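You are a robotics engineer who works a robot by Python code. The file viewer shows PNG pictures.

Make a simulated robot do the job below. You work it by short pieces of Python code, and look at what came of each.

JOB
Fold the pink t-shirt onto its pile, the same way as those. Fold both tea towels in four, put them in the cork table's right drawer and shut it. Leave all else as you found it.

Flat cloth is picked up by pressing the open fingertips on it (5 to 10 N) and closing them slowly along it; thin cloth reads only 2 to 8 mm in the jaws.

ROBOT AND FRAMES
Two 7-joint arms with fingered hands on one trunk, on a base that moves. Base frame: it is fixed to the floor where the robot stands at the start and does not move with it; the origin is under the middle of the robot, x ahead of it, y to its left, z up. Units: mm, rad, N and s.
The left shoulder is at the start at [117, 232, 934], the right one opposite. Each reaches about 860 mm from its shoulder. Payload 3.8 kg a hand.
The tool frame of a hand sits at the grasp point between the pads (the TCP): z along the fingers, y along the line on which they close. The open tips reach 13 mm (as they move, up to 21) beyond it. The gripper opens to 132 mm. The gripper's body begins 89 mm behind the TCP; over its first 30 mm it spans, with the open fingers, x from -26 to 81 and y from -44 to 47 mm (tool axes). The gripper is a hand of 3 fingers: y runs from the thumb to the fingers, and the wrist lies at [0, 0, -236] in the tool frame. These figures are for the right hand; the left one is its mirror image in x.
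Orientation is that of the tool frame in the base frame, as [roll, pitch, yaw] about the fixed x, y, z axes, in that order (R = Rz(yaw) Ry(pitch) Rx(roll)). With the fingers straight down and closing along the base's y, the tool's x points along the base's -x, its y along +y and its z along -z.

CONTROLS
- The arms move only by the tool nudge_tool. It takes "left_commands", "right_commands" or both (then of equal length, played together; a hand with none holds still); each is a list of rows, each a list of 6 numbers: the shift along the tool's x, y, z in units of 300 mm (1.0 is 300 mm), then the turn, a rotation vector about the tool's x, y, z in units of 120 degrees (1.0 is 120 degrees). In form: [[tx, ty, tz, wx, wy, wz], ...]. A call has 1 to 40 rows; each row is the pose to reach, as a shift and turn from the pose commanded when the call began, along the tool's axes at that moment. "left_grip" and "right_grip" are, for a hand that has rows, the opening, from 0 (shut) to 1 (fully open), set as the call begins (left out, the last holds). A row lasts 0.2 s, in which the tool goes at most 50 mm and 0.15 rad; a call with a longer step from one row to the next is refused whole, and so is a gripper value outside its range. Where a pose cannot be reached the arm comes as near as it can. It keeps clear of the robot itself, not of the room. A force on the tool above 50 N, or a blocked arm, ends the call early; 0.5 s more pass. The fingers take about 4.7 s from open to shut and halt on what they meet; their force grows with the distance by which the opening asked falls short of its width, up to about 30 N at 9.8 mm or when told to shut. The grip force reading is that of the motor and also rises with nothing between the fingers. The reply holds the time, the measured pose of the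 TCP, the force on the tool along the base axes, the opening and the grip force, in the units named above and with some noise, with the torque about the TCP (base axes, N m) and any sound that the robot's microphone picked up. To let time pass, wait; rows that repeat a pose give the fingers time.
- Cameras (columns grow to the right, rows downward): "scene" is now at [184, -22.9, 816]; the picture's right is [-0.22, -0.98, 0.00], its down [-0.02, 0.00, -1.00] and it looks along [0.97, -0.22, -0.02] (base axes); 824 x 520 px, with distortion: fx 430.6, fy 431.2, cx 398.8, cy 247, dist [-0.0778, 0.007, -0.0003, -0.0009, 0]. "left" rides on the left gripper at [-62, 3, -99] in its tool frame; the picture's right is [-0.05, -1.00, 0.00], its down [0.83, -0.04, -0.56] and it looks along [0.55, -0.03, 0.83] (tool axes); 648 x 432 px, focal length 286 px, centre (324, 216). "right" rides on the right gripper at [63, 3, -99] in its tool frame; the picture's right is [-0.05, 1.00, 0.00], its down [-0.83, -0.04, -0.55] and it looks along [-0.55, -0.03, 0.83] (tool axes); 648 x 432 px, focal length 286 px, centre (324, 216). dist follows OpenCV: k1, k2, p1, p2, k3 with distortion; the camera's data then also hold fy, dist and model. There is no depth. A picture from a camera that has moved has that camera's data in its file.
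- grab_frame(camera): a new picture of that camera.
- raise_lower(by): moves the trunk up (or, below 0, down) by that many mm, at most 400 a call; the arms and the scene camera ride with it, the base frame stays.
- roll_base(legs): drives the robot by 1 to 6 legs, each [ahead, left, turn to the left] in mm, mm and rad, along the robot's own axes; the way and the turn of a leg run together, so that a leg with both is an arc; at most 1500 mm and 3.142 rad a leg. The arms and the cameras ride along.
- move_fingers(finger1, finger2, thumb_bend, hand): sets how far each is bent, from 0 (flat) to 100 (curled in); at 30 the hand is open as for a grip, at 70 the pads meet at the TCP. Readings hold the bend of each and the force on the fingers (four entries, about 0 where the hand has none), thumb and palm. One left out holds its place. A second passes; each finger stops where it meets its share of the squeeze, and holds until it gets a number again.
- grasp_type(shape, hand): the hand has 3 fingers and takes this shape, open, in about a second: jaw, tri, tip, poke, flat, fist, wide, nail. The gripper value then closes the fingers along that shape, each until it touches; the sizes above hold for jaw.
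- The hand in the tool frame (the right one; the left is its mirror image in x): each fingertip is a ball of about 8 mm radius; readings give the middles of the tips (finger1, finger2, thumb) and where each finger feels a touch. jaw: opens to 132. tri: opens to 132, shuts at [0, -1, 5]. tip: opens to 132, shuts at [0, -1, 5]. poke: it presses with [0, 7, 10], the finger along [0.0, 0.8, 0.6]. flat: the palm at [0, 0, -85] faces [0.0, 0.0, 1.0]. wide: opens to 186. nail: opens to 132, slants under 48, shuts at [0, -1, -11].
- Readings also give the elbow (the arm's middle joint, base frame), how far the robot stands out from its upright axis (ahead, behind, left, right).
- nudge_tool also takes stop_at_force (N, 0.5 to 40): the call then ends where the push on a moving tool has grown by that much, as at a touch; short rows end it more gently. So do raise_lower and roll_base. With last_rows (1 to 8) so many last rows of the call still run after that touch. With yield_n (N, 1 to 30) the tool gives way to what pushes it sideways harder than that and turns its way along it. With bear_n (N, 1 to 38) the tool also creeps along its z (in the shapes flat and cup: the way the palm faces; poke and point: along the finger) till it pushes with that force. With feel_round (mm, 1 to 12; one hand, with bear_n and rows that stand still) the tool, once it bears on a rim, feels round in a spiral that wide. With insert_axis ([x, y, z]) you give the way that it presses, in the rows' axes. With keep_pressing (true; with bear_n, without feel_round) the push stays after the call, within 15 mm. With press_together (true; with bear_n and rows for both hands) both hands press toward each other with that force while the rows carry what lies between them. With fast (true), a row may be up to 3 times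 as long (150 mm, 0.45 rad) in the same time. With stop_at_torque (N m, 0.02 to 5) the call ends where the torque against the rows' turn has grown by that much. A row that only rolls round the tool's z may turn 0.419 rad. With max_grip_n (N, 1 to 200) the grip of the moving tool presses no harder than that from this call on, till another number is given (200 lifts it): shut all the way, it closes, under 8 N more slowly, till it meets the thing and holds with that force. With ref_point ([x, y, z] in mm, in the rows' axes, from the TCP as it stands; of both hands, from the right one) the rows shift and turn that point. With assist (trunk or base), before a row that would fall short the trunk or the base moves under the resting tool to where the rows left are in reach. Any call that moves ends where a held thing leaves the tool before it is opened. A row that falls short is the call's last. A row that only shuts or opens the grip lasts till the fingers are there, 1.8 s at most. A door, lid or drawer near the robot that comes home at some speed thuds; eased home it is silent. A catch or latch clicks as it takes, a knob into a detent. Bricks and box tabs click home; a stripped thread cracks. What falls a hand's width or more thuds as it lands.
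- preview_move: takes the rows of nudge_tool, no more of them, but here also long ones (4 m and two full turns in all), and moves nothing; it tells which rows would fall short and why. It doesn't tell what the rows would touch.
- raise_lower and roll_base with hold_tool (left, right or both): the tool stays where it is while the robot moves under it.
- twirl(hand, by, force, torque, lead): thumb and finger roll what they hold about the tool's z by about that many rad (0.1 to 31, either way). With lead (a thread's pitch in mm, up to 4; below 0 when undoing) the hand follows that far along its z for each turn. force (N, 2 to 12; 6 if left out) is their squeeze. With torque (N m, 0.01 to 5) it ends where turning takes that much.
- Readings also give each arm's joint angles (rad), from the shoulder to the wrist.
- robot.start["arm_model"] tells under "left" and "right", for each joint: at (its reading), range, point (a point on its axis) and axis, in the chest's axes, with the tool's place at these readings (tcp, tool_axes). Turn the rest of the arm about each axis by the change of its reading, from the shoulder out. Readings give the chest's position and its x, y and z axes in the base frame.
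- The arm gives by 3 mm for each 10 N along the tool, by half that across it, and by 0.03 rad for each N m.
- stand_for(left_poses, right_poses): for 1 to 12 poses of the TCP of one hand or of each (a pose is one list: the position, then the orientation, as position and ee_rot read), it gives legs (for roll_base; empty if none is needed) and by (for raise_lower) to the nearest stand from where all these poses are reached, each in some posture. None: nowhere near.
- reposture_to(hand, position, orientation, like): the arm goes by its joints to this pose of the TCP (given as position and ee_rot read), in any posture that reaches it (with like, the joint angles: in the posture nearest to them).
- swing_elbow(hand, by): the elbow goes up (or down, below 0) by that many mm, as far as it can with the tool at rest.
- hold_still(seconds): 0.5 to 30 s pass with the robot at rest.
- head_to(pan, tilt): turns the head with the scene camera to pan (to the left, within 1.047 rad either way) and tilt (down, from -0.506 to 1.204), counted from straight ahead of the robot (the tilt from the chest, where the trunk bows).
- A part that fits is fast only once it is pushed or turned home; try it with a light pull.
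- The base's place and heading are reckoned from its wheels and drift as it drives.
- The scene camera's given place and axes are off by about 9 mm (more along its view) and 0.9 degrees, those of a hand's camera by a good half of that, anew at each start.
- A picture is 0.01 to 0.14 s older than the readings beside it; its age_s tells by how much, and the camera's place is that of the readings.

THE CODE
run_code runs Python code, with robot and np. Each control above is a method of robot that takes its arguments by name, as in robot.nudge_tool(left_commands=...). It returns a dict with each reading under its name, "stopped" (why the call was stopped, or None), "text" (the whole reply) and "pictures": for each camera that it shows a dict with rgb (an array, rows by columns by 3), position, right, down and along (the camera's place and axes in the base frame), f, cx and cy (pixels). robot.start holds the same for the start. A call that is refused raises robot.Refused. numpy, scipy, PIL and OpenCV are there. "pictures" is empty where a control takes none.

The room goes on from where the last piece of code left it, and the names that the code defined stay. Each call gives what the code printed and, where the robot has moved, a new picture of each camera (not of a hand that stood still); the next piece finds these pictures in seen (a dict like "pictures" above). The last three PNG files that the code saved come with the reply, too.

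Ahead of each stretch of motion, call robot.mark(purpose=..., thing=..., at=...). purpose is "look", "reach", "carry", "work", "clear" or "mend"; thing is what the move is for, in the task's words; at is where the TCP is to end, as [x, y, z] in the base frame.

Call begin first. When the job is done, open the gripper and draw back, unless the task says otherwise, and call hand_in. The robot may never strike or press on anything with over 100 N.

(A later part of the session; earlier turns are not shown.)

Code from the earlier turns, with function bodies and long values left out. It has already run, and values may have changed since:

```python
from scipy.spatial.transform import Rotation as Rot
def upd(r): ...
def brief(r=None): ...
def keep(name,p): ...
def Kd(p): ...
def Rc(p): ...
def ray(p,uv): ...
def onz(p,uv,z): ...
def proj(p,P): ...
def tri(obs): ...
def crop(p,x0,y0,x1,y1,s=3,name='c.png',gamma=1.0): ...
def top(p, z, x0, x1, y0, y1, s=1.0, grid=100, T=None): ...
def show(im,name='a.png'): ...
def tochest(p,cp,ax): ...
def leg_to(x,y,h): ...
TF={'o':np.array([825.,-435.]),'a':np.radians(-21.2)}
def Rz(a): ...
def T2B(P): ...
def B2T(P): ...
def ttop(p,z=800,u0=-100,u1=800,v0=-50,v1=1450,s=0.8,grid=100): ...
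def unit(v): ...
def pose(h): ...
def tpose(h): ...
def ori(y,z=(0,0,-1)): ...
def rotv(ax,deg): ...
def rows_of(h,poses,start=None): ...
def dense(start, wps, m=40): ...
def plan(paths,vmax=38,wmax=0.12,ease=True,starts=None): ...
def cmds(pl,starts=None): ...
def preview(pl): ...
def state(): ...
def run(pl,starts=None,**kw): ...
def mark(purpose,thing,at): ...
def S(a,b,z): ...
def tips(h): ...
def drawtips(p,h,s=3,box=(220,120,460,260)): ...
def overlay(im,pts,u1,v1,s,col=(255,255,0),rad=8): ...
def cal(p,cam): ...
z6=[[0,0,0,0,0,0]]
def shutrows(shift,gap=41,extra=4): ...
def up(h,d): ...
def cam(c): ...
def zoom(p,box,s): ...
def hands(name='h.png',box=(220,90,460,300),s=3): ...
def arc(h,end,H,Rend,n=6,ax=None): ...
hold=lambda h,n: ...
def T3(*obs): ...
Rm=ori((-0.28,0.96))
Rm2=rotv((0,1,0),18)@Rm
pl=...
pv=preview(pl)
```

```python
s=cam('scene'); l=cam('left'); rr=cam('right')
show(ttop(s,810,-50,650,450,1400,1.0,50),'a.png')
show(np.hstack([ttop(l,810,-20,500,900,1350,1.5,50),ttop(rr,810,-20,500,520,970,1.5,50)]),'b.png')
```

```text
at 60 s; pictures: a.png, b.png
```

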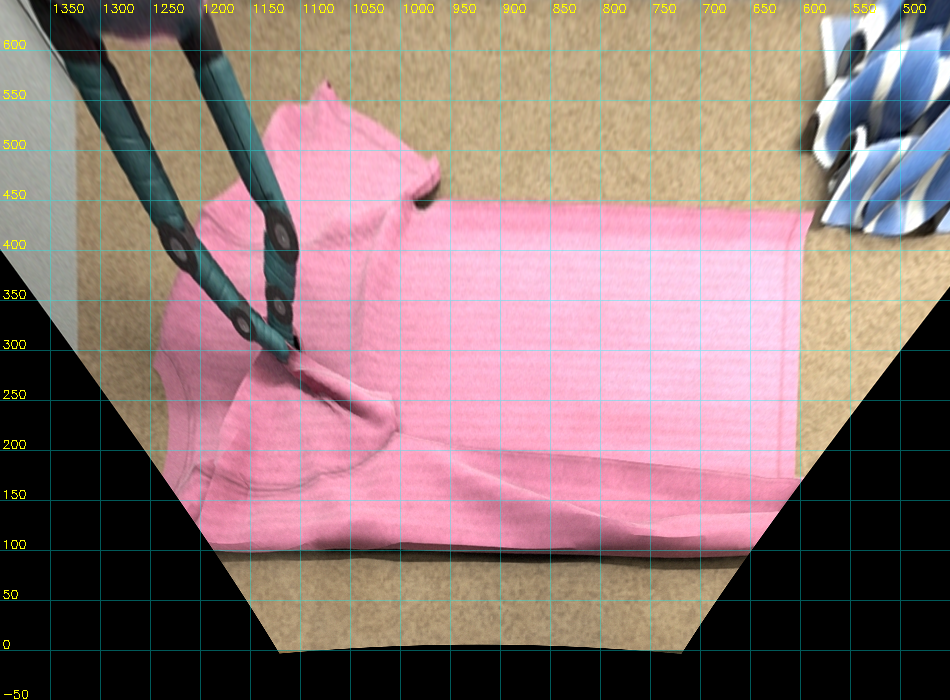

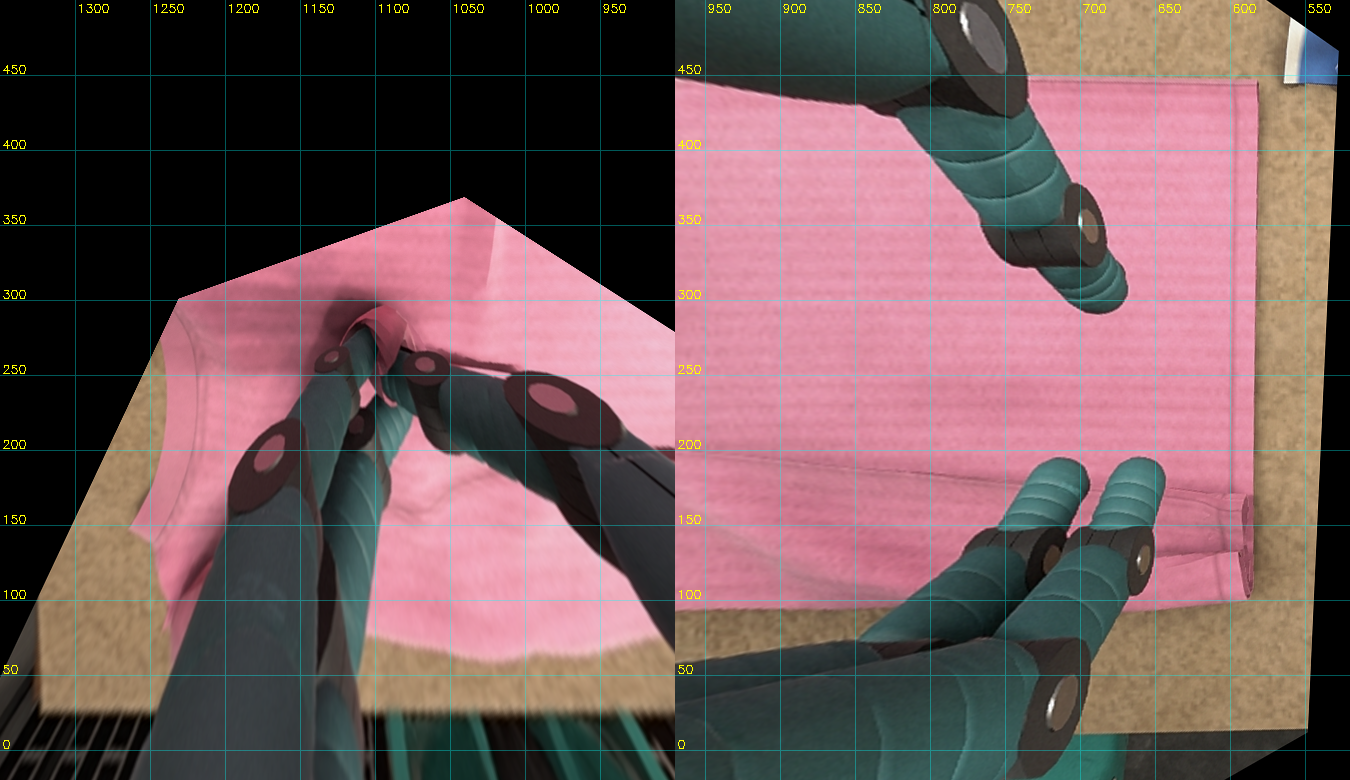

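```python
pl=plan({'left':[(np.array([250,1100,830.]),Rm2)]},vmax=10)
r=run(pl); state()
s=cam('scene'); l=cam('left'); rr=cam('right')
show(ttop(s,810,-50,650,450,1400,1.0,50),'a.png')
show(np.hstack([ttop(l,810,-20,500,900,1350,1.5,50),ttop(rr,810,-20,500,520,970,1.5,50)]),'b.png')
```

```text
left joints allow a turn about the tool's z of: [2.269, -3.665]
t=61.5 stopped=None 
 left: [ 250.1 1100.5  830.3] y=[-0.26  0.96  0.09] z=[-0.31  0.   -0.95] F=[0.1 0.  0.2] gap=0.0 gf=29.9 ff=[0.0, 0.0, 0.0, 0.0, 0.0, 0.0] q=[1.403, 0.672, -1.431, 1.108, -1.395, 1.525, -0.604] elb=[  88. 1266. 1140.]
 right: [239.8 610.2 959.7] y=[-1.   -0.01 -0.  ] z=[ 0.  0. -1.] F=[ 0.2 -0.2  0. ] gap=42.1 gf=0.1 ff=[0.1, 0.1, 0.1, 0.0, 0.0, 0.1] q=[1.342, 1.269, -1.164, 1.679, 1.62, -1.515, -2.442] elb=[  -6.  440. 1211.]
 base [-236.  925.] 0.2 chest [-255.  927. 1184.]
at 62 s; pictures: scene, left, a.png, b.png
```

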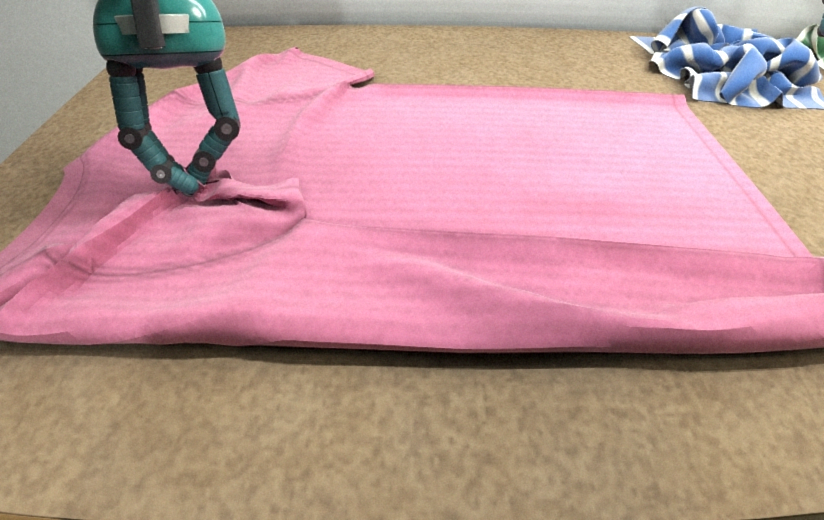

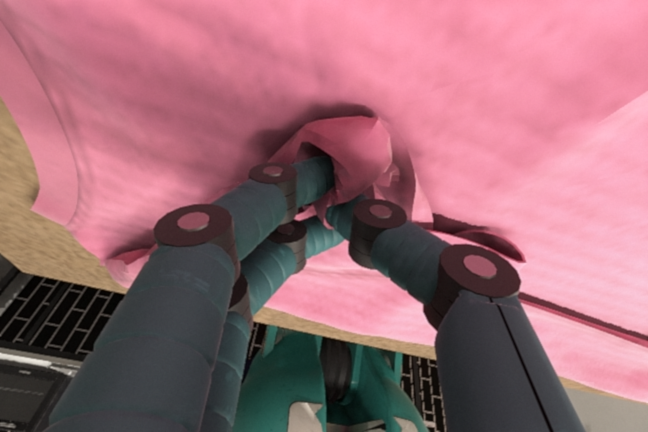

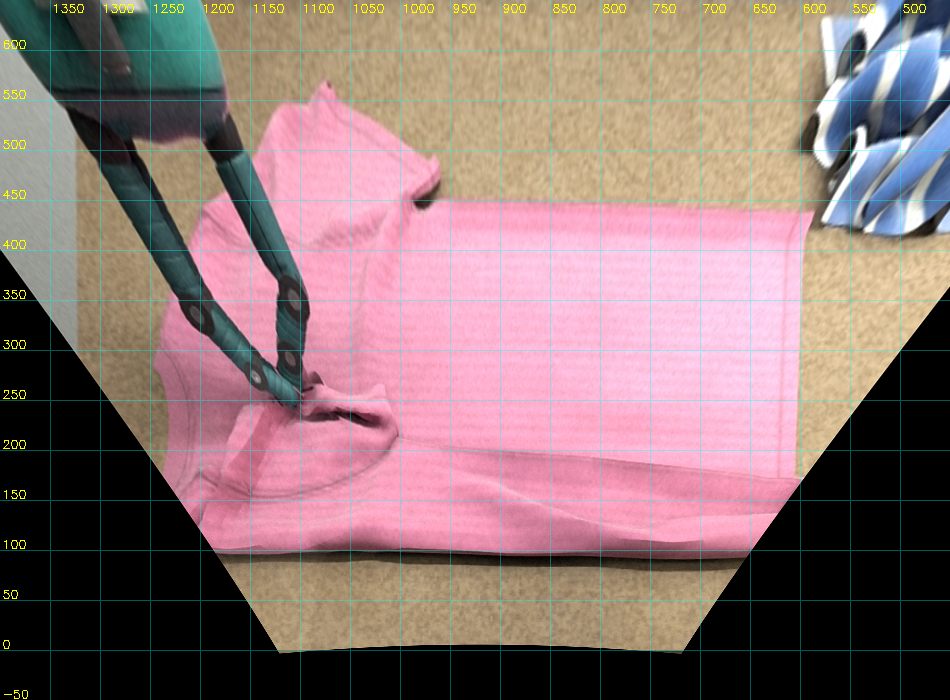

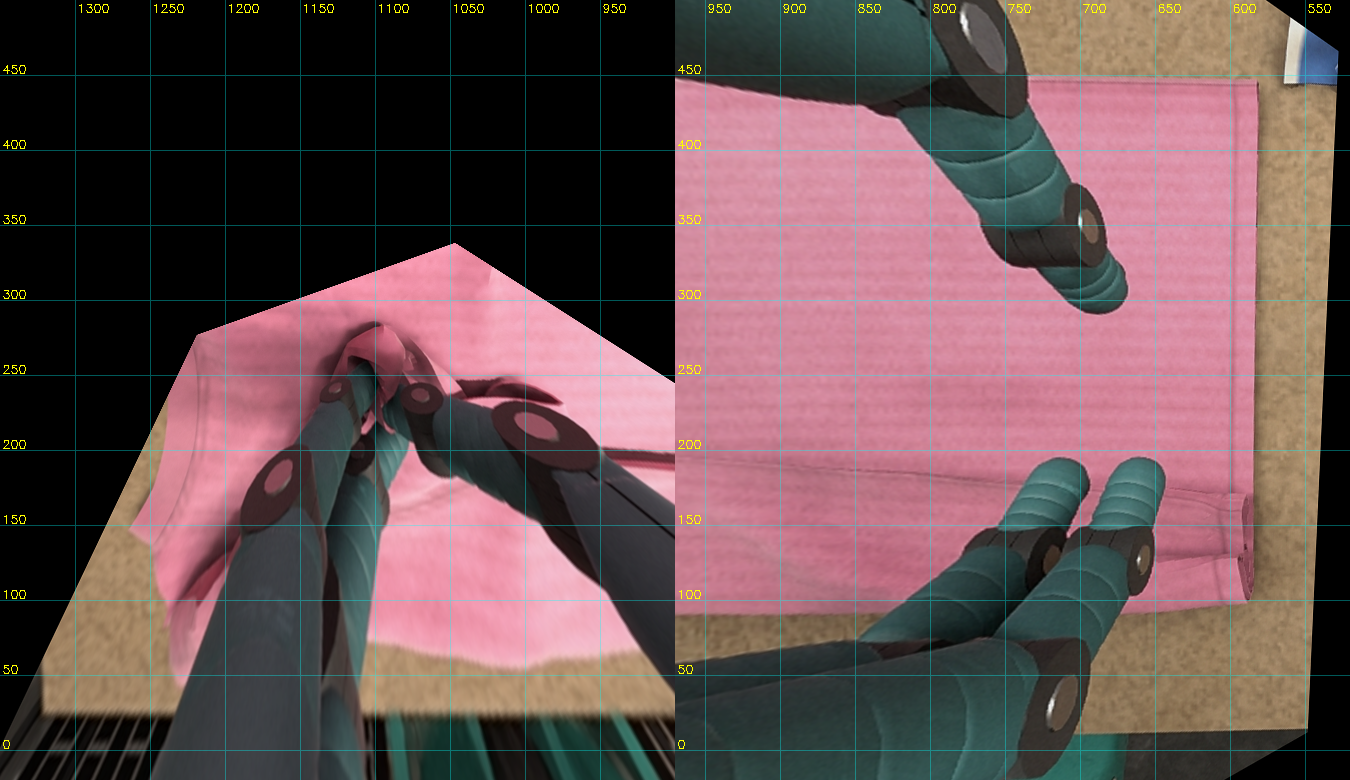

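```python
mark("clear","pink t-shirt",[330,1110,960])
p,_=tpose('left')
RLf=ori((-0.55,-0.83))*1
RLf=ori((0.55,0.83))
pl=plan({'left':[(p+[22,0,6],Rm2),(p+[45,2,45],rotv((0,1,0),8)@ori((0,1))),(np.array([335,1115,985.]),RLf)],
         'right':[(np.array([250,610,960.]),ori((-1,0))),(np.array([275,608,962.]),ori((-1,0))),(np.array([310,606,985.]),ori((-1,0)))]},vmax=26,wmax=0.1)
pl={h:hold(h,4)+v for h,v in pl.items()}
pv=preview(pl)
if 'every row' in pv['text']:
    r=run(pl,left_grip=0.22,right_grip=0.22); state()
    s=cam('scene'); l7=keep('l7',cam('left'))
    show(ttop(s,810,-50,650,450,1400,1.0,50),'a.png')
```

```text
every row is in reach
left fingertips at the last pose, as now bent (base frame): [[1552.0, 476.0, 978.0], [1534.0, 493.0, 980.0], [1538.0, 481.0, 980.0]]
right fingertips at the last pose, as now bent (base frame): [[1302.0, 17.0, 980.0], [1311.0, 39.0, 980.0], [1361.0, 7.0, 981.0]]
left joints allow a turn about the tool's z of: [1.396, -4.538]
right joints allow a turn about the tool's z of: [5.585, -0.349]
t=66.2 stopped=None 
 left: [ 335.7 1115.8  984.9] y=[ 0.55  0.83 -0.  ] z=[-0.01 -0.   -1.  ] F=[-0.1 -0.1 -0.2] gap=26.7 gf=0.1 ff=[0.1, 0.1, 0.0, 0.0, 0.0, 0.0] q=[1.621, 0.798, -1.328, 1.148, -1.471, 1.559, -1.471] elb=[  88. 1281. 1223.]
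 right: [310.2 606.3 984.9] y=[-1.  0. -0.] z=[ 0. -0. -1.] F=[ 0.2 -0.3  0.1] gap=29.2 gf=0.1 ff=[0.1, 0.0, 0.0, 0.0, 0.1, 0.1] q=[1.442, 1.093, -1.161, 1.307, 1.602, -1.602, -2.613] elb=[  37.  483. 1210.]
 base [-236.  925.] 0.2 chest [-255.  927. 1184.]
at 66 s; pictures: scene, right, left, a.png
```

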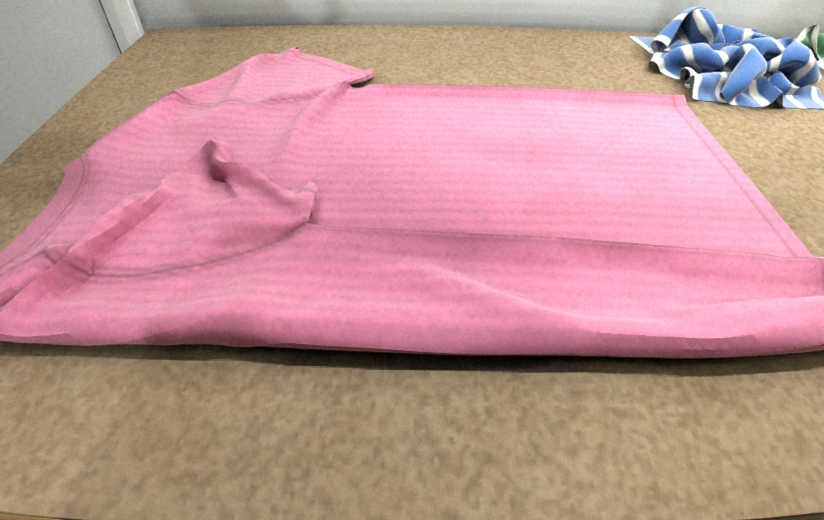

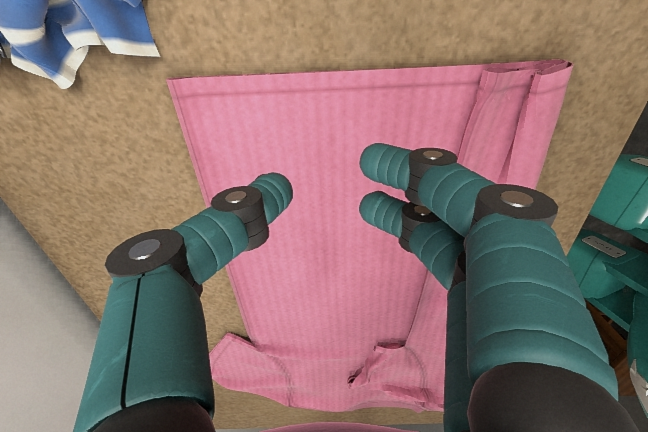

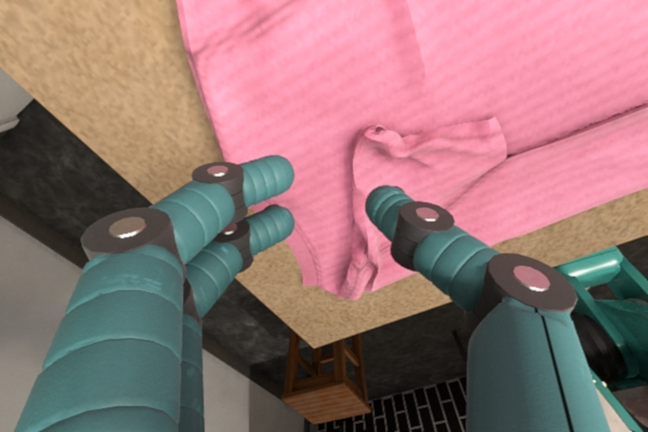

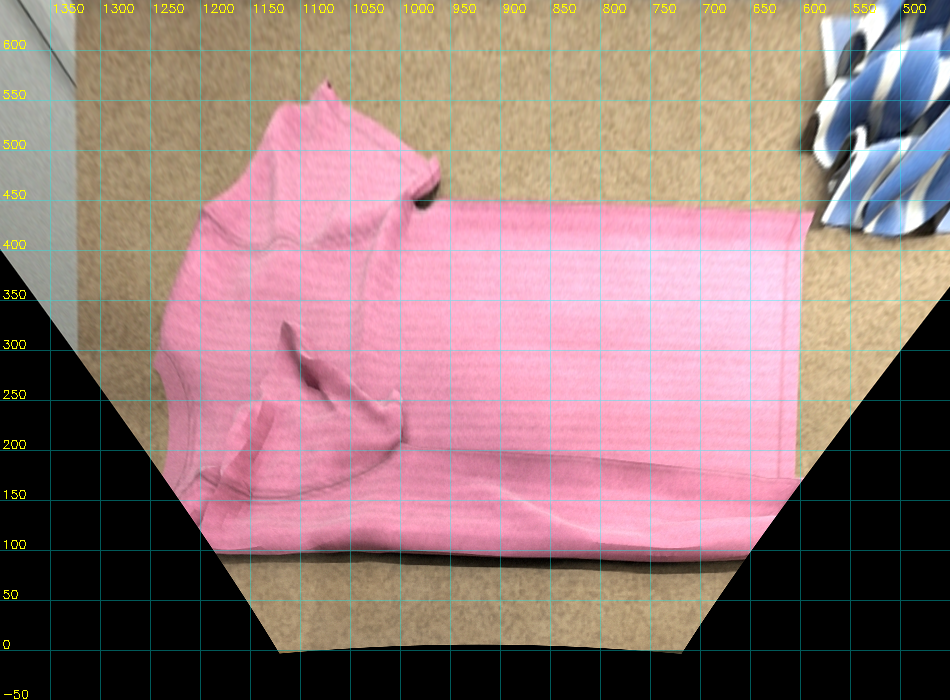

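```python
r7=keep('r7',cam('right')); s7=keep('s7',s)
crop(r7,195,310,335,425,8,'a.png'); crop(s7,160,30,400,130,5,'b.png')
print('hem far',B2T(onz(r7,(168,79),808)),'hem near',B2T(onz(r7,(570,62),812)))
def bpose(p,R): return list(map(float,np.r_[T2B(p),Rot.from_matrix(Rz(TF['a'])@R).as_euler('xyz')]))
for u in (480,520,560):
    r=robot.stand_for(left_poses=[bpose((u,1100,817),RLf)],right_poses=[bpose((432,605,816),ori((-1,0)))]); print(u,{k:v for k,v in r.items() if k in('legs','by')},r['text'][:200])
```

```text
hem far [449.80830785 581.72773685 808.        ] hem near [102.30709955 586.52207162 812.        ]
480 {'legs': [[150.0, 0.0, 0.0]], 'by': -100.0} legs: [[150.0, 0.0, 0.0]]
by: -100.0
520 {'legs': [[150.0, -75.0, 0.0], [0.0, 0.0, -0.262]], 'by': -100.0} legs: [[150.0, -75.0, 0.0], [0.0, 0.0, -0.262]]
by: -100.0
560 {'legs': [[150.0, -75.0, 0.0], [0.0, 0.0, -0.262]], 'by': -100.0} legs: [[150.0, -75.0, 0.0], [0.0, 0.0, -0.262]]
by: -100.0
at 66 s; pictures: scene, a.png, b.png
```

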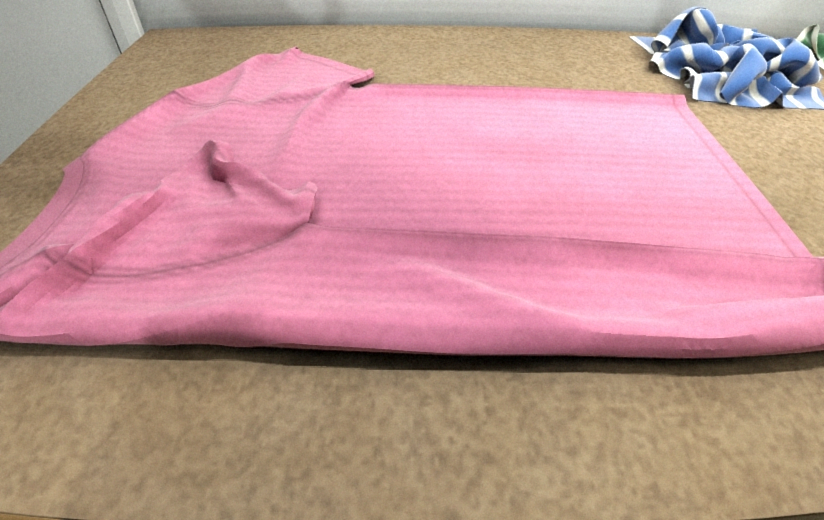

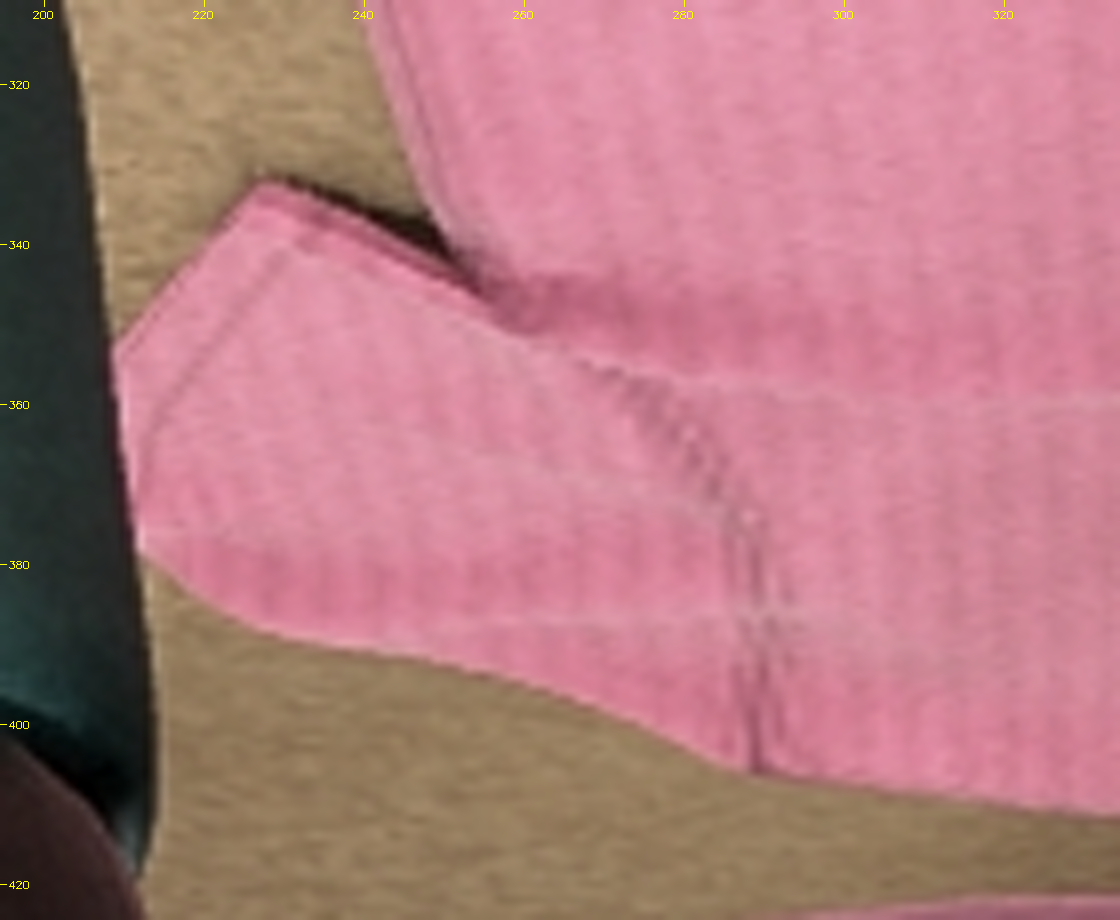

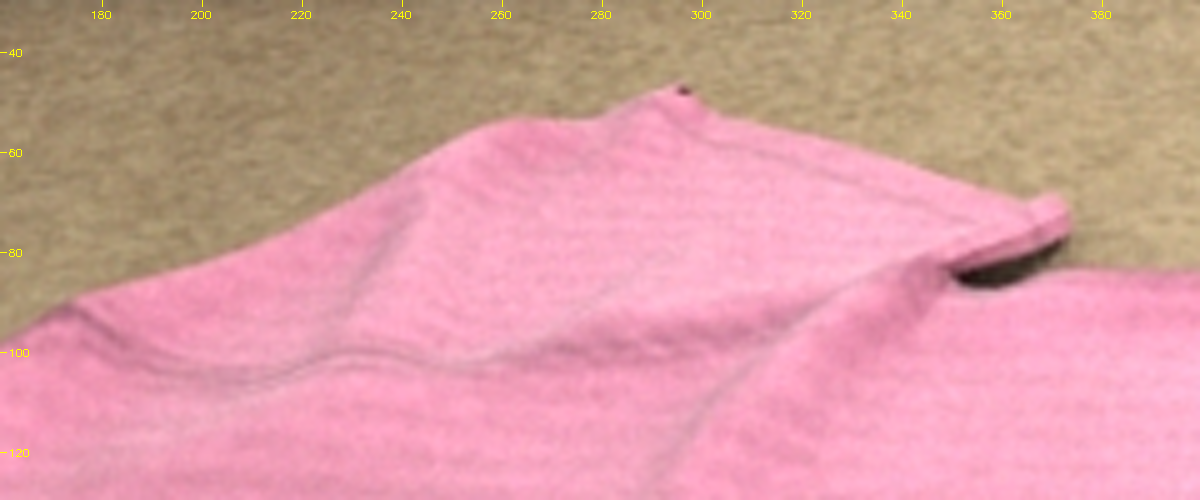

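```python
print(T3((s7,(256,55)),(r7,(228,388))),T3((s7,(373,73)),(r7,(228,333))),T3((s7,(173,90)),(r7,(289,406))))
def goto(u,v,deg,**kw):
    g=T2B([u,v,0]); leg=leg_to(g[0],g[1],TF['a']+np.radians(deg)); print('leg',np.round(leg,2))
    return upd(robot.roll_base(legs=[leg],**kw))
mark("reach","pink t-shirt",[520,1085,830])
r=goto(-195,890,-12); print(r['stopped'])
r=upd(robot.raise_lower(by=-100)); state(); print(r['chest axes'],r['stands out'])
```

```text
(array([ 523.4, 1116. ,  817.5]), [0.4, 0.4]) (array([489.4, 961.5, 805.6]), [0.5, 0.5]) (array([ 413.6, 1182.6,  823.3]), [0.1, 0.1])
leg [ 44.16 -30.53  -0.21]
None
t=69.6 stopped=None 
 left: [403.4 954.1 886.2] y=[ 0.72  0.7  -0.01] z=[-0.01  0.   -1.  ] F=[ 0.4 -0.4  0. ] gap=26.7 gf=0.1 ff=[0.1, 0.0, 0.0, 0.1, 0.0, 0.0] q=[1.784, 1.014, -1.065, 1.51, -1.587, 1.709, -1.265] elb=[ 246. 1205. 1084.]
 right: [269.4 461.6 886.7] y=[-0.98  0.22  0.  ] z=[-0. -0. -1.] F=[-0.1 -0.3  0.2] gap=29.2 gf=0.0 ff=[0.0, 0.0, 0.0, 0.0, 0.0, 0.0] q=[1.417, 1.215, -0.623, 1.613, 1.438, -1.861, -2.477] elb=[-1.000e+00  3.640e+02  1.042e+03]
 base [-196.  893.] -12.3 chest [-157.  884. 1081.]
[[0.75, -0.4939, -0.44], [0.55, 0.8352, 0.0], [0.3675, -0.2419, 0.898]] [650.0, 280.0, 470.0, 550.0]
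at 70 s; pictures: scene, right, left
```

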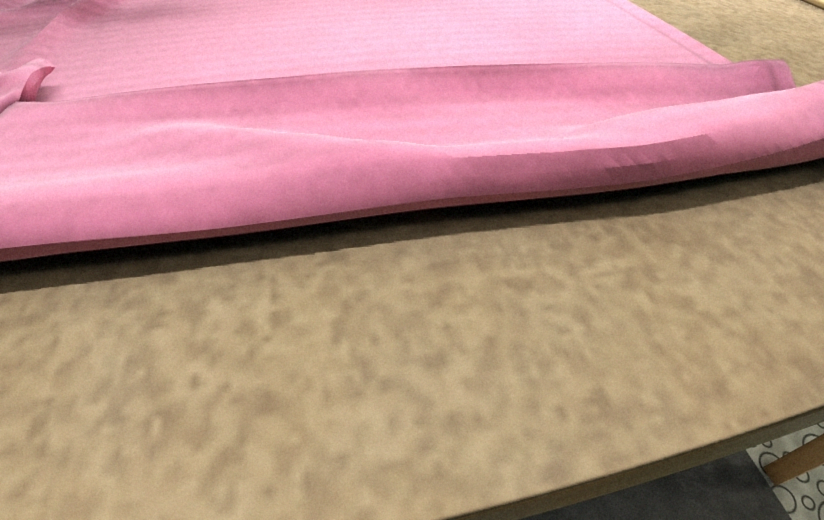

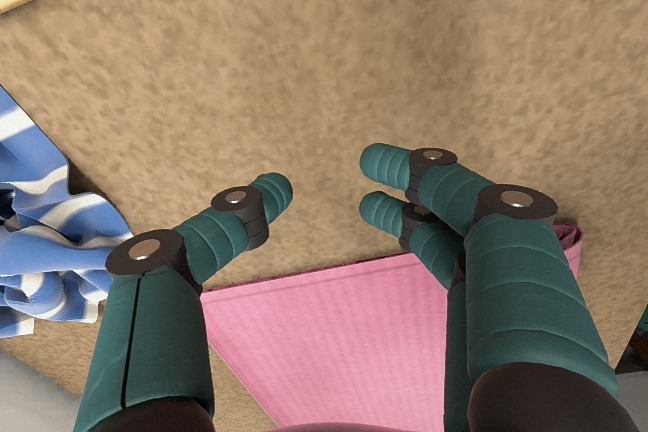

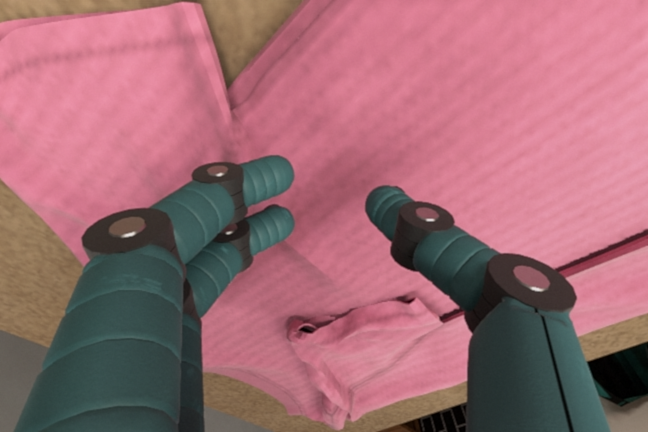

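```python
upd(robot.head_to(pan=0.15,tilt=0.2))
s=cam('scene'); print(B2T(s['position']),s['along'])
RLf=ori((0.55,0.83)); RRf=ori((-1,0))
for u in (520,540,555):
    pl=plan({'left':[(np.array([u,1080,880.]),RLf),(np.array([u,1080,817.]),RLf)],'right':[(np.array([436,606,875.]),RRf),(np.array([436,606,816.]),RRf)]})
    print(u); preview(pl)
```

```text
[  3.69300703 864.86634904 962.4       ] [ 0.88954154 -0.41158225 -0.19828239]
520
every row is in reach
left fingertips at the last pose, as now bent (base frame): [[1726.0, 387.0, 812.0], [1712.0, 406.0, 812.0], [1681.0, 370.0, 813.0]]
right fingertips at the last pose, as now bent (base frame): [[1426.0, -31.0, 811.0], [1435.0, -9.0, 810.0], [1474.0, -36.0, 812.0]]
540
every row is in reach
left fingertips at the last pose, as now bent (base frame): [[1744.0, 379.0, 812.0], [1731.0, 399.0, 812.0], [1700.0, 363.0, 813.0]]
right fingertips at the last pose, as now bent (base frame): [[1426.0, -31.0, 811.0], [1435.0, -9.0, 810.0], [1474.0, -36.0, 812.0]]
555
every row is in reach
left fingertips at the last pose, as now bent (base frame): [[1758.0, 374.0, 812.0], [1745.0, 394.0, 812.0], [1714.0, 357.0, 813.0]]
right fingertips at the last pose, as now bent (base frame): [[1426.0, -31.0, 811.0], [1435.0, -9.0, 810.0], [1474.0, -36.0, 812.0]]
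at 71 s; pictures: scene
```

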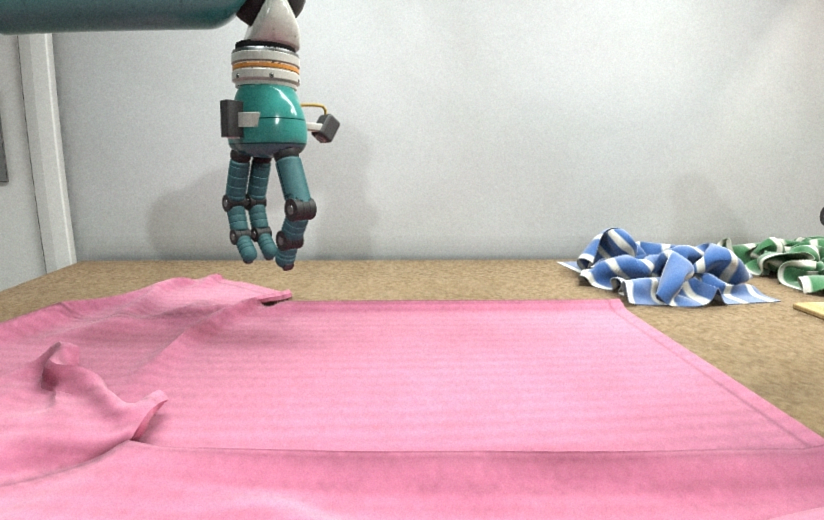

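```python
pl=plan({'left':[(np.array([535,1078,868.]),RLf)],'right':[(np.array([436,606,866.]),RRf)]},vmax=30)
r=run(pl); state()
l8=keep('l8',cam('left')); r8=keep('r8',cam('right'))
a=overlay(ttop(l8,815,440,640,980,1180,3,20),B2T(tips('left')),640,1180,3)
b=overlay(ttop(r8,807,340,540,510,710,3,20),B2T(tips('right')),540,710,3)
show(np.hstack([a,b]),'a.png')
```

```text
left joints allow a turn about the tool's z of: [1.222, -4.712]
right joints allow a turn about the tool's z of: [5.934, -0.175]
t=74.3 stopped=None 
 left: [ 535.8 1078.2  868.7] y=[ 0.56  0.83 -0.  ] z=[-0.  0. -1.] F=[-0.1  0.1  0. ] gap=26.7 gf=0.1 ff=[0.0, 0.1, 0.1, 0.0, 0.0, 0.1] q=[1.826, 0.925, -1.108, 0.74, -1.667, 1.644, -1.733] elb=[ 253. 1174. 1087.]
 right: [436.8 606.1 865.8] y=[-1.  0.  0.] z=[-0.  0. -1.] F=[ 0.  -0.1  0. ] gap=29.2 gf=0.1 ff=[0.1, 0.1, 0.0, 0.0, 0.0, 0.0] q=[1.866, 0.583, -0.949, 0.733, 1.281, -1.712, -2.836] elb=[ 147.  545. 1069.]
 base [-196.  893.] -12.3 chest [-157.  883. 1083.]
at 74 s; pictures: scene, right, left, a.png
```

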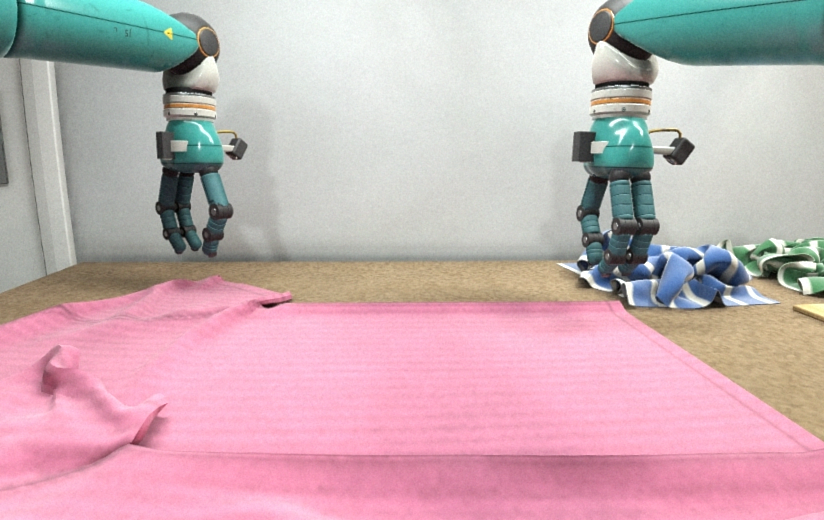

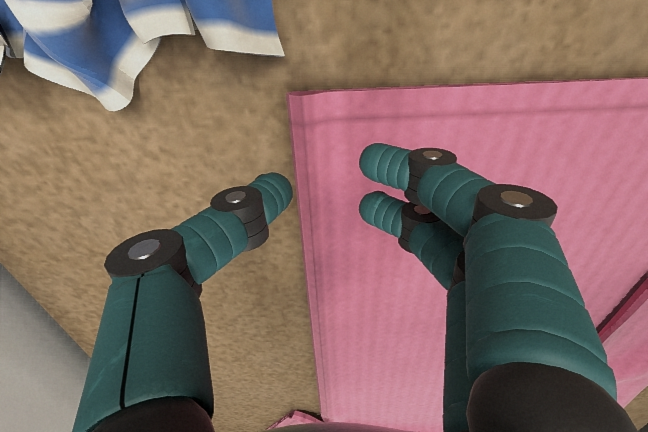

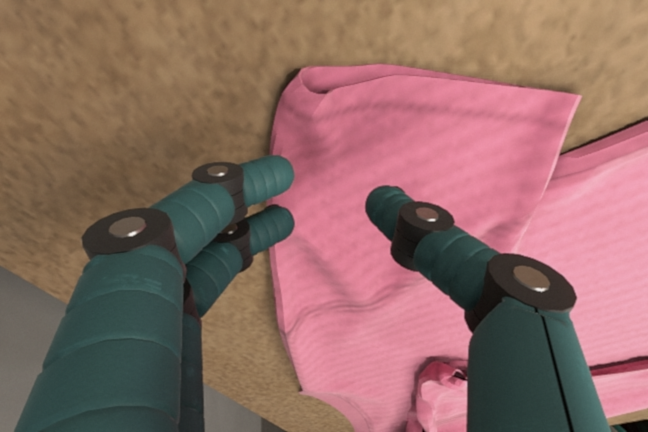

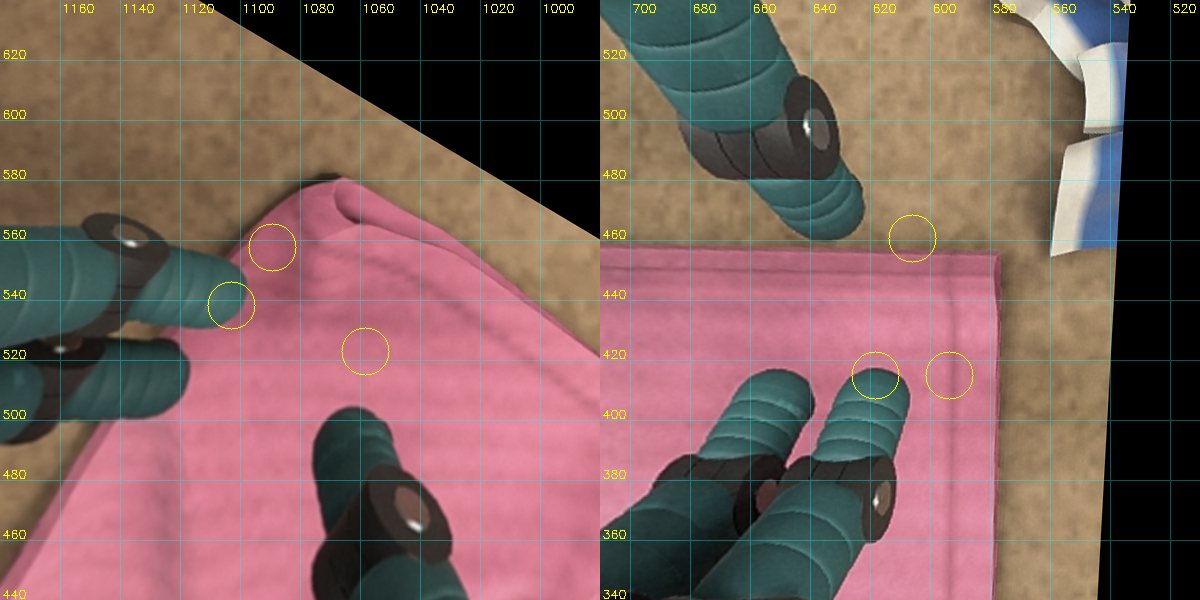

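```python
def pinch(P,R,shift,gap,bear=6,zq=824,thing="pink t-shirt"):
    pl=plan({h:[(np.r_[P[h][:2],zq if len(P[h])<3 else P[h][2]],R[h])] for h in P},vmax=20); run(pl)
    upd(robot.nudge_tool(**{h+'_commands':z6*5 for h in P},bear_n=bear)); state()
    r=upd(robot.nudge_tool(**{h+'_commands':shutrows(shift[h],gap,3) for h in P},**{h+'_grip':0 for h in P},bear_n=bear)); state()
    print([r[h+'_fingertips'] for h in P]); return r
pinch({'left':(551,1087),'right':(442,602)},{'left':RLf,'right':RRf},{'left':-9,'right':9},28)
mark("work","pink t-shirt",[190,1085,838])
pl=plan({'left':[up('left',(-6,0,30))],'right':[up('right',(-2,0,24))]},vmax=10)
r=run(pl); state(); hands()
```

```text
left joints allow a turn about the tool's z of: [1.047, -4.887]
right joints allow a turn about the tool's z of: [5.934, 0.0]
t=77.2 stopped=None 
 left: [ 550.6 1086.7  819.5] y=[0.55 0.84 0.  ] z=[ 0.01 -0.   -1.  ] F=[ 0.2 -0.2  4.3] gap=27.8 gf=0.0 ff=[0.1, 0.1, 0.1, 0.0, 0.0, 0.0] q=[1.785, 0.829, -1.124, 0.539, -1.681, 1.543, -1.847] elb=[ 257. 1149. 1065.]
 right: [441.6 602.2 815.4] y=[-1.   -0.   -0.01] z=[ 0.01  0.   -1.  ] F=[-1.2 -0.5  7.1] gap=29.7 gf=0.1 ff=[0.0, 0.0, 0.0, 0.1, 0.1, 0.0] q=[1.805, 0.539, -0.958, 0.661, 1.246, -1.618, -2.892] elb=[ 146.  553. 1045.]
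 base [-196.  893.] -12.3 chest [-158.  884. 1083.]
t=79.4 stopped=None 
 left: [ 545.7 1079.3  818.1] y=[0.55 0.84 0.  ] z=[ 0.01 -0.   -1.  ] F=[-0.7 -0.8  4.7] gap=2.3 gf=29.8 ff=[0.0, 0.0, 0.1, 0.0, 0.0, 0.1] q=[1.773, 0.848, -1.122, 0.611, -1.679, 1.545, -1.796] elb=[ 256. 1156. 1063.]
 right: [431.9 602.4 815.7] y=[-1. -0. -0.] z=[ 0.  0. -1.] F=[-3.2  0.2  6.1] gap=0.0 gf=30.6 ff=[0.1, 0.0, 0.0, 0.1, 0.1, 0.0] q=[1.773, 0.583, -0.949, 0.775, 1.25, -1.639, -2.836] elb=[ 140.  537. 1040.]
 base [-196.  893.] -12.3 chest [-158.  884. 1083.]
[[[-12.3, 1.0, 4.4], [11.8, 0.7, 4.3], [0.3, -11.6, 1.8]], [[11.5, 9.7, 5.5], [-12.1, 11.2, 4.4], [0.5, -3.4, 4.4]]]
left joints allow a turn about the tool's z of: [1.222, -4.712]
right joints allow a turn about the tool's z of: [5.934, -0.175]
t=81.4 stopped=None 
 left: [ 540.  1080.   845.5] y=[0.55 0.84 0.  ] z=[ 0.01  0.   -1.  ] F=[-0.   0.1  0. ] gap=2.1 gf=29.3 ff=[0.0, 0.1, 0.1, 0.0, 0.0, 0.0] q=[1.794, 0.908, -1.117, 0.717, -1.67, 1.595, -1.74] elb=[ 254. 1172. 1076.]
 right: [431.2 602.1 836.8] y=[-1.   -0.   -0.01] z=[ 0.01  0.   -1.  ] F=[-0.3  0.5  0. ] gap=0.0 gf=30.0 ff=[0.0, 0.0, 0.0, 0.0, 0.0, 0.1] q=[1.794, 0.606, -0.935, 0.812, 1.257, -1.677, -2.817] elb=[ 140.  533. 1049.]
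 base [-196.  893.] -12.3 chest [-157.  883. 1083.]
at 81 s; pictures: scene, right, left, h.png
```

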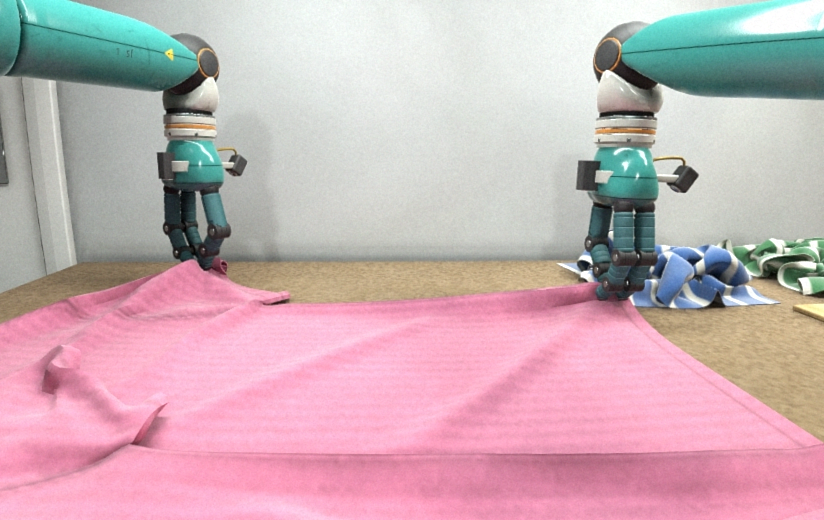

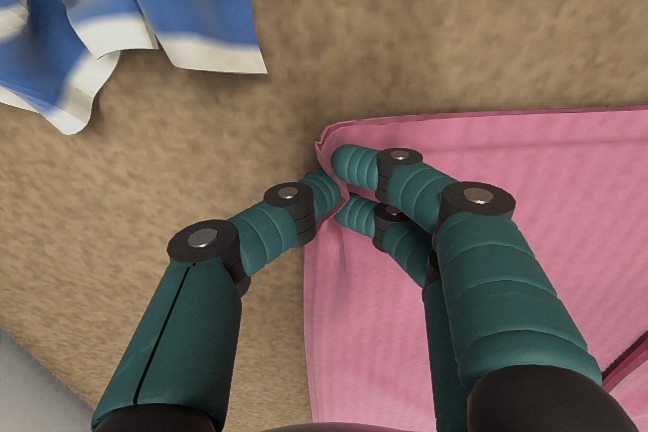

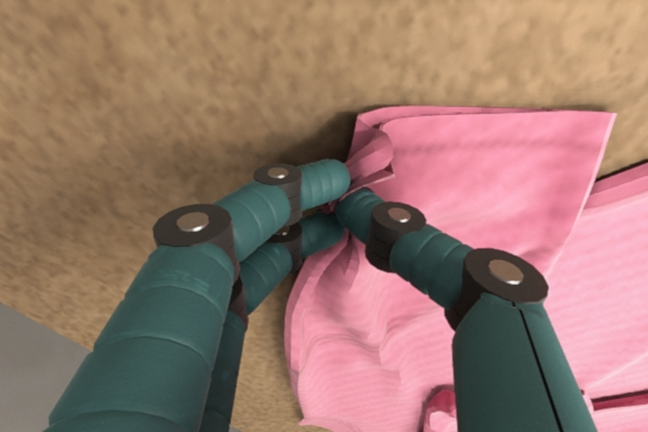

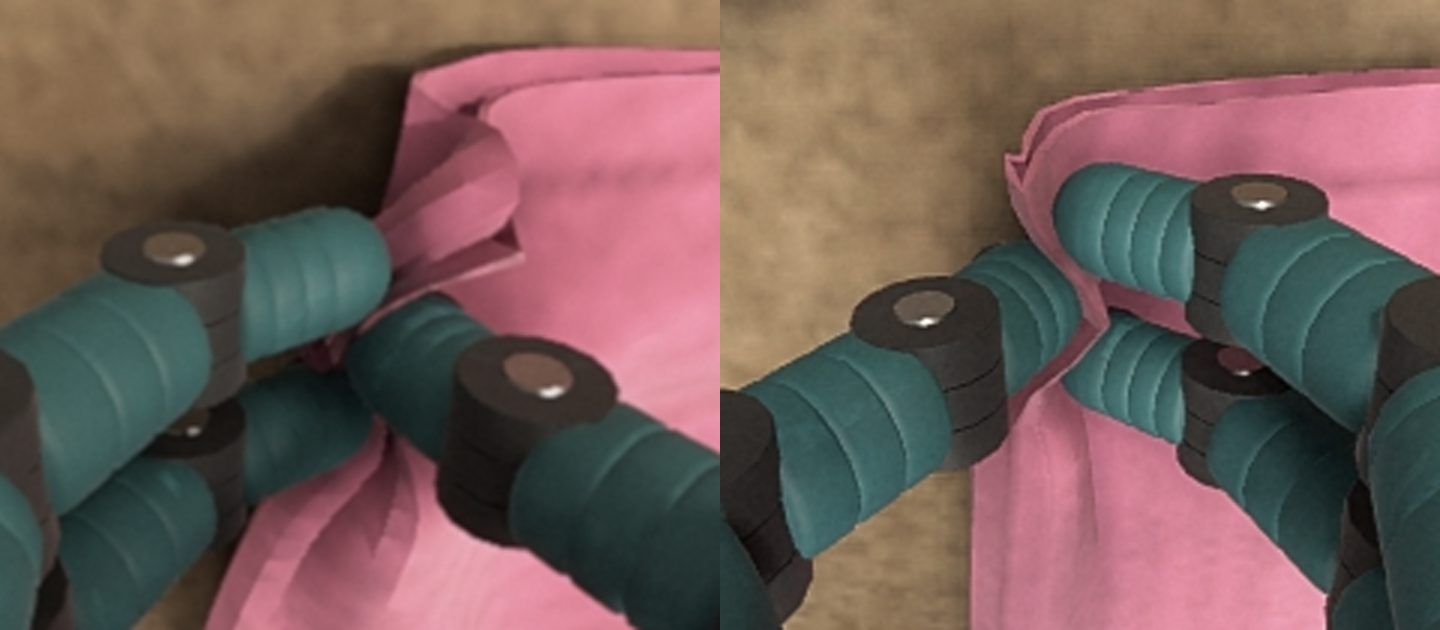

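```python
RL3=rotv((0,1,0),-14)@RLf; RR3=rotv((0,1,0),-42)@RRf
pl=plan({'left':arc('left',(212,1084,848),108,RL3),'right':arc('right',(322,601,838),26,RR3)},vmax=22)
pv=preview(pl)
if 'every row' in pv['text']:
    r=run(pl); state()
    s=cam('scene'); l=cam('left'); rr=cam('right')
    show(ttop(s,812,-50,650,450,1400,1.0,50),'a.png')
    show(np.hstack([ttop(l,812,-20,500,900,1350,1.5,50),ttop(rr,812,-20,500,520,970,1.5,50)]),'b.png')
```

```text
left hand would fall short: row 20, 21, 22, 23 (row 20: joint 4 at its end (1 is at the shoulder); short by 7.0 mm and 0.0 rad; another posture of the arm reaches the last pose; with assist the robot looks for a place from which the rows are in reach)
left fingertips at the last pose, as now bent (base frame): [[1423.0, 489.0, 847.0], [1410.0, 509.0, 842.0], [1406.0, 492.0, 845.0]]
right fingertips at the last pose, as now bent (base frame): [[1334.0, 0.0, 828.0], [1343.0, 22.0, 828.0], [1346.0, 8.0, 837.0]]
at 81 s; pictures: scene
```

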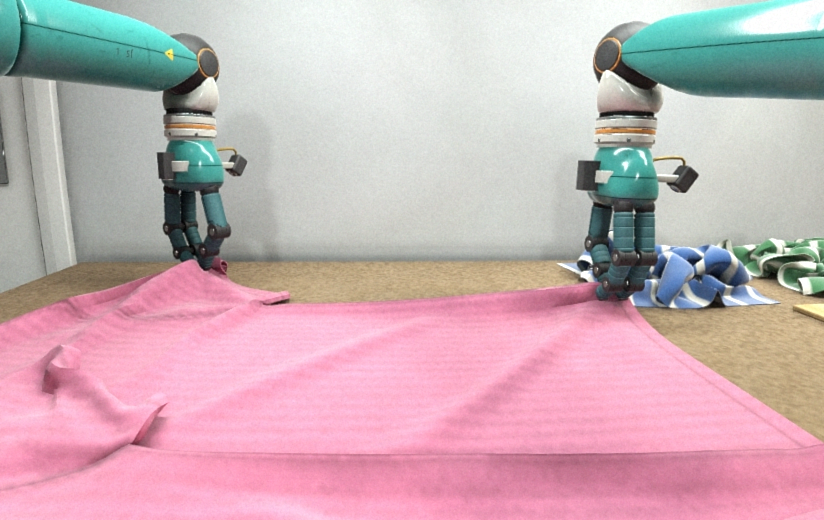

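```python
RL3=rotv((0,1,0),-8)@RLf
pl=plan({'left':arc('left',(214,1084,848),108,RL3),'right':arc('right',(322,601,838),26,RR3)},vmax=22)
pv=preview(pl)
if 'every row' in pv['text']:
    r=run(pl); state()
    s=cam('scene'); l=cam('left'); rr=cam('right')
    show(ttop(s,812,-50,650,450,1400,1.0,50),'a.png')
    show(np.hstack([ttop(l,812,-20,500,900,1350,1.5,50),ttop(rr,812,-20,500,520,970,1.5,50)]),'b.png')
```

```text
every row is in reach
left fingertips at the last pose, as now bent (base frame): [[1424.0, 489.0, 846.0], [1411.0, 508.0, 843.0], [1408.0, 492.0, 846.0]]
right fingertips at the last pose, as now bent (base frame): [[1334.0, 0.0, 828.0], [1343.0, 22.0, 828.0], [1346.0, 8.0, 837.0]]
left joints allow a turn about the tool's z of: [2.269, -3.665]
right joints allow a turn about the tool's z of: [5.411, -1.92]
t=86.6 stopped=None 
 left: [ 214.2 1083.9  848.7] y=[0.55 0.83 0.08] z=[ 0.14  0.   -0.99] F=[-0.2 -0.1  0.3] gap=1.8 gf=30.1 ff=[0.1, 0.1, 0.0, 0.0, 0.0, 0.1] q=[1.243, 1.641, -0.756, 2.51, -1.66, 1.466, -0.698] elb=[ 116. 1374. 1108.]
 right: [321.9 601.  838.1] y=[-0.75  0.   -0.66] z=[ 0.66 -0.   -0.75] F=[-0.2  0.3  0.3] gap=0.0 gf=29.9 ff=[0.0, 0.0, 0.0, 0.0, 0.1, 0.0] q=[1.215, 1.157, -0.794, 2.178, 0.702, -1.293, -2.086] elb=[-20. 367. 989.]
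 base [-196.  893.] -12.3 chest [-157.  883. 1082.]
at 87 s; pictures: scene, right, left, a.png, b.png
```

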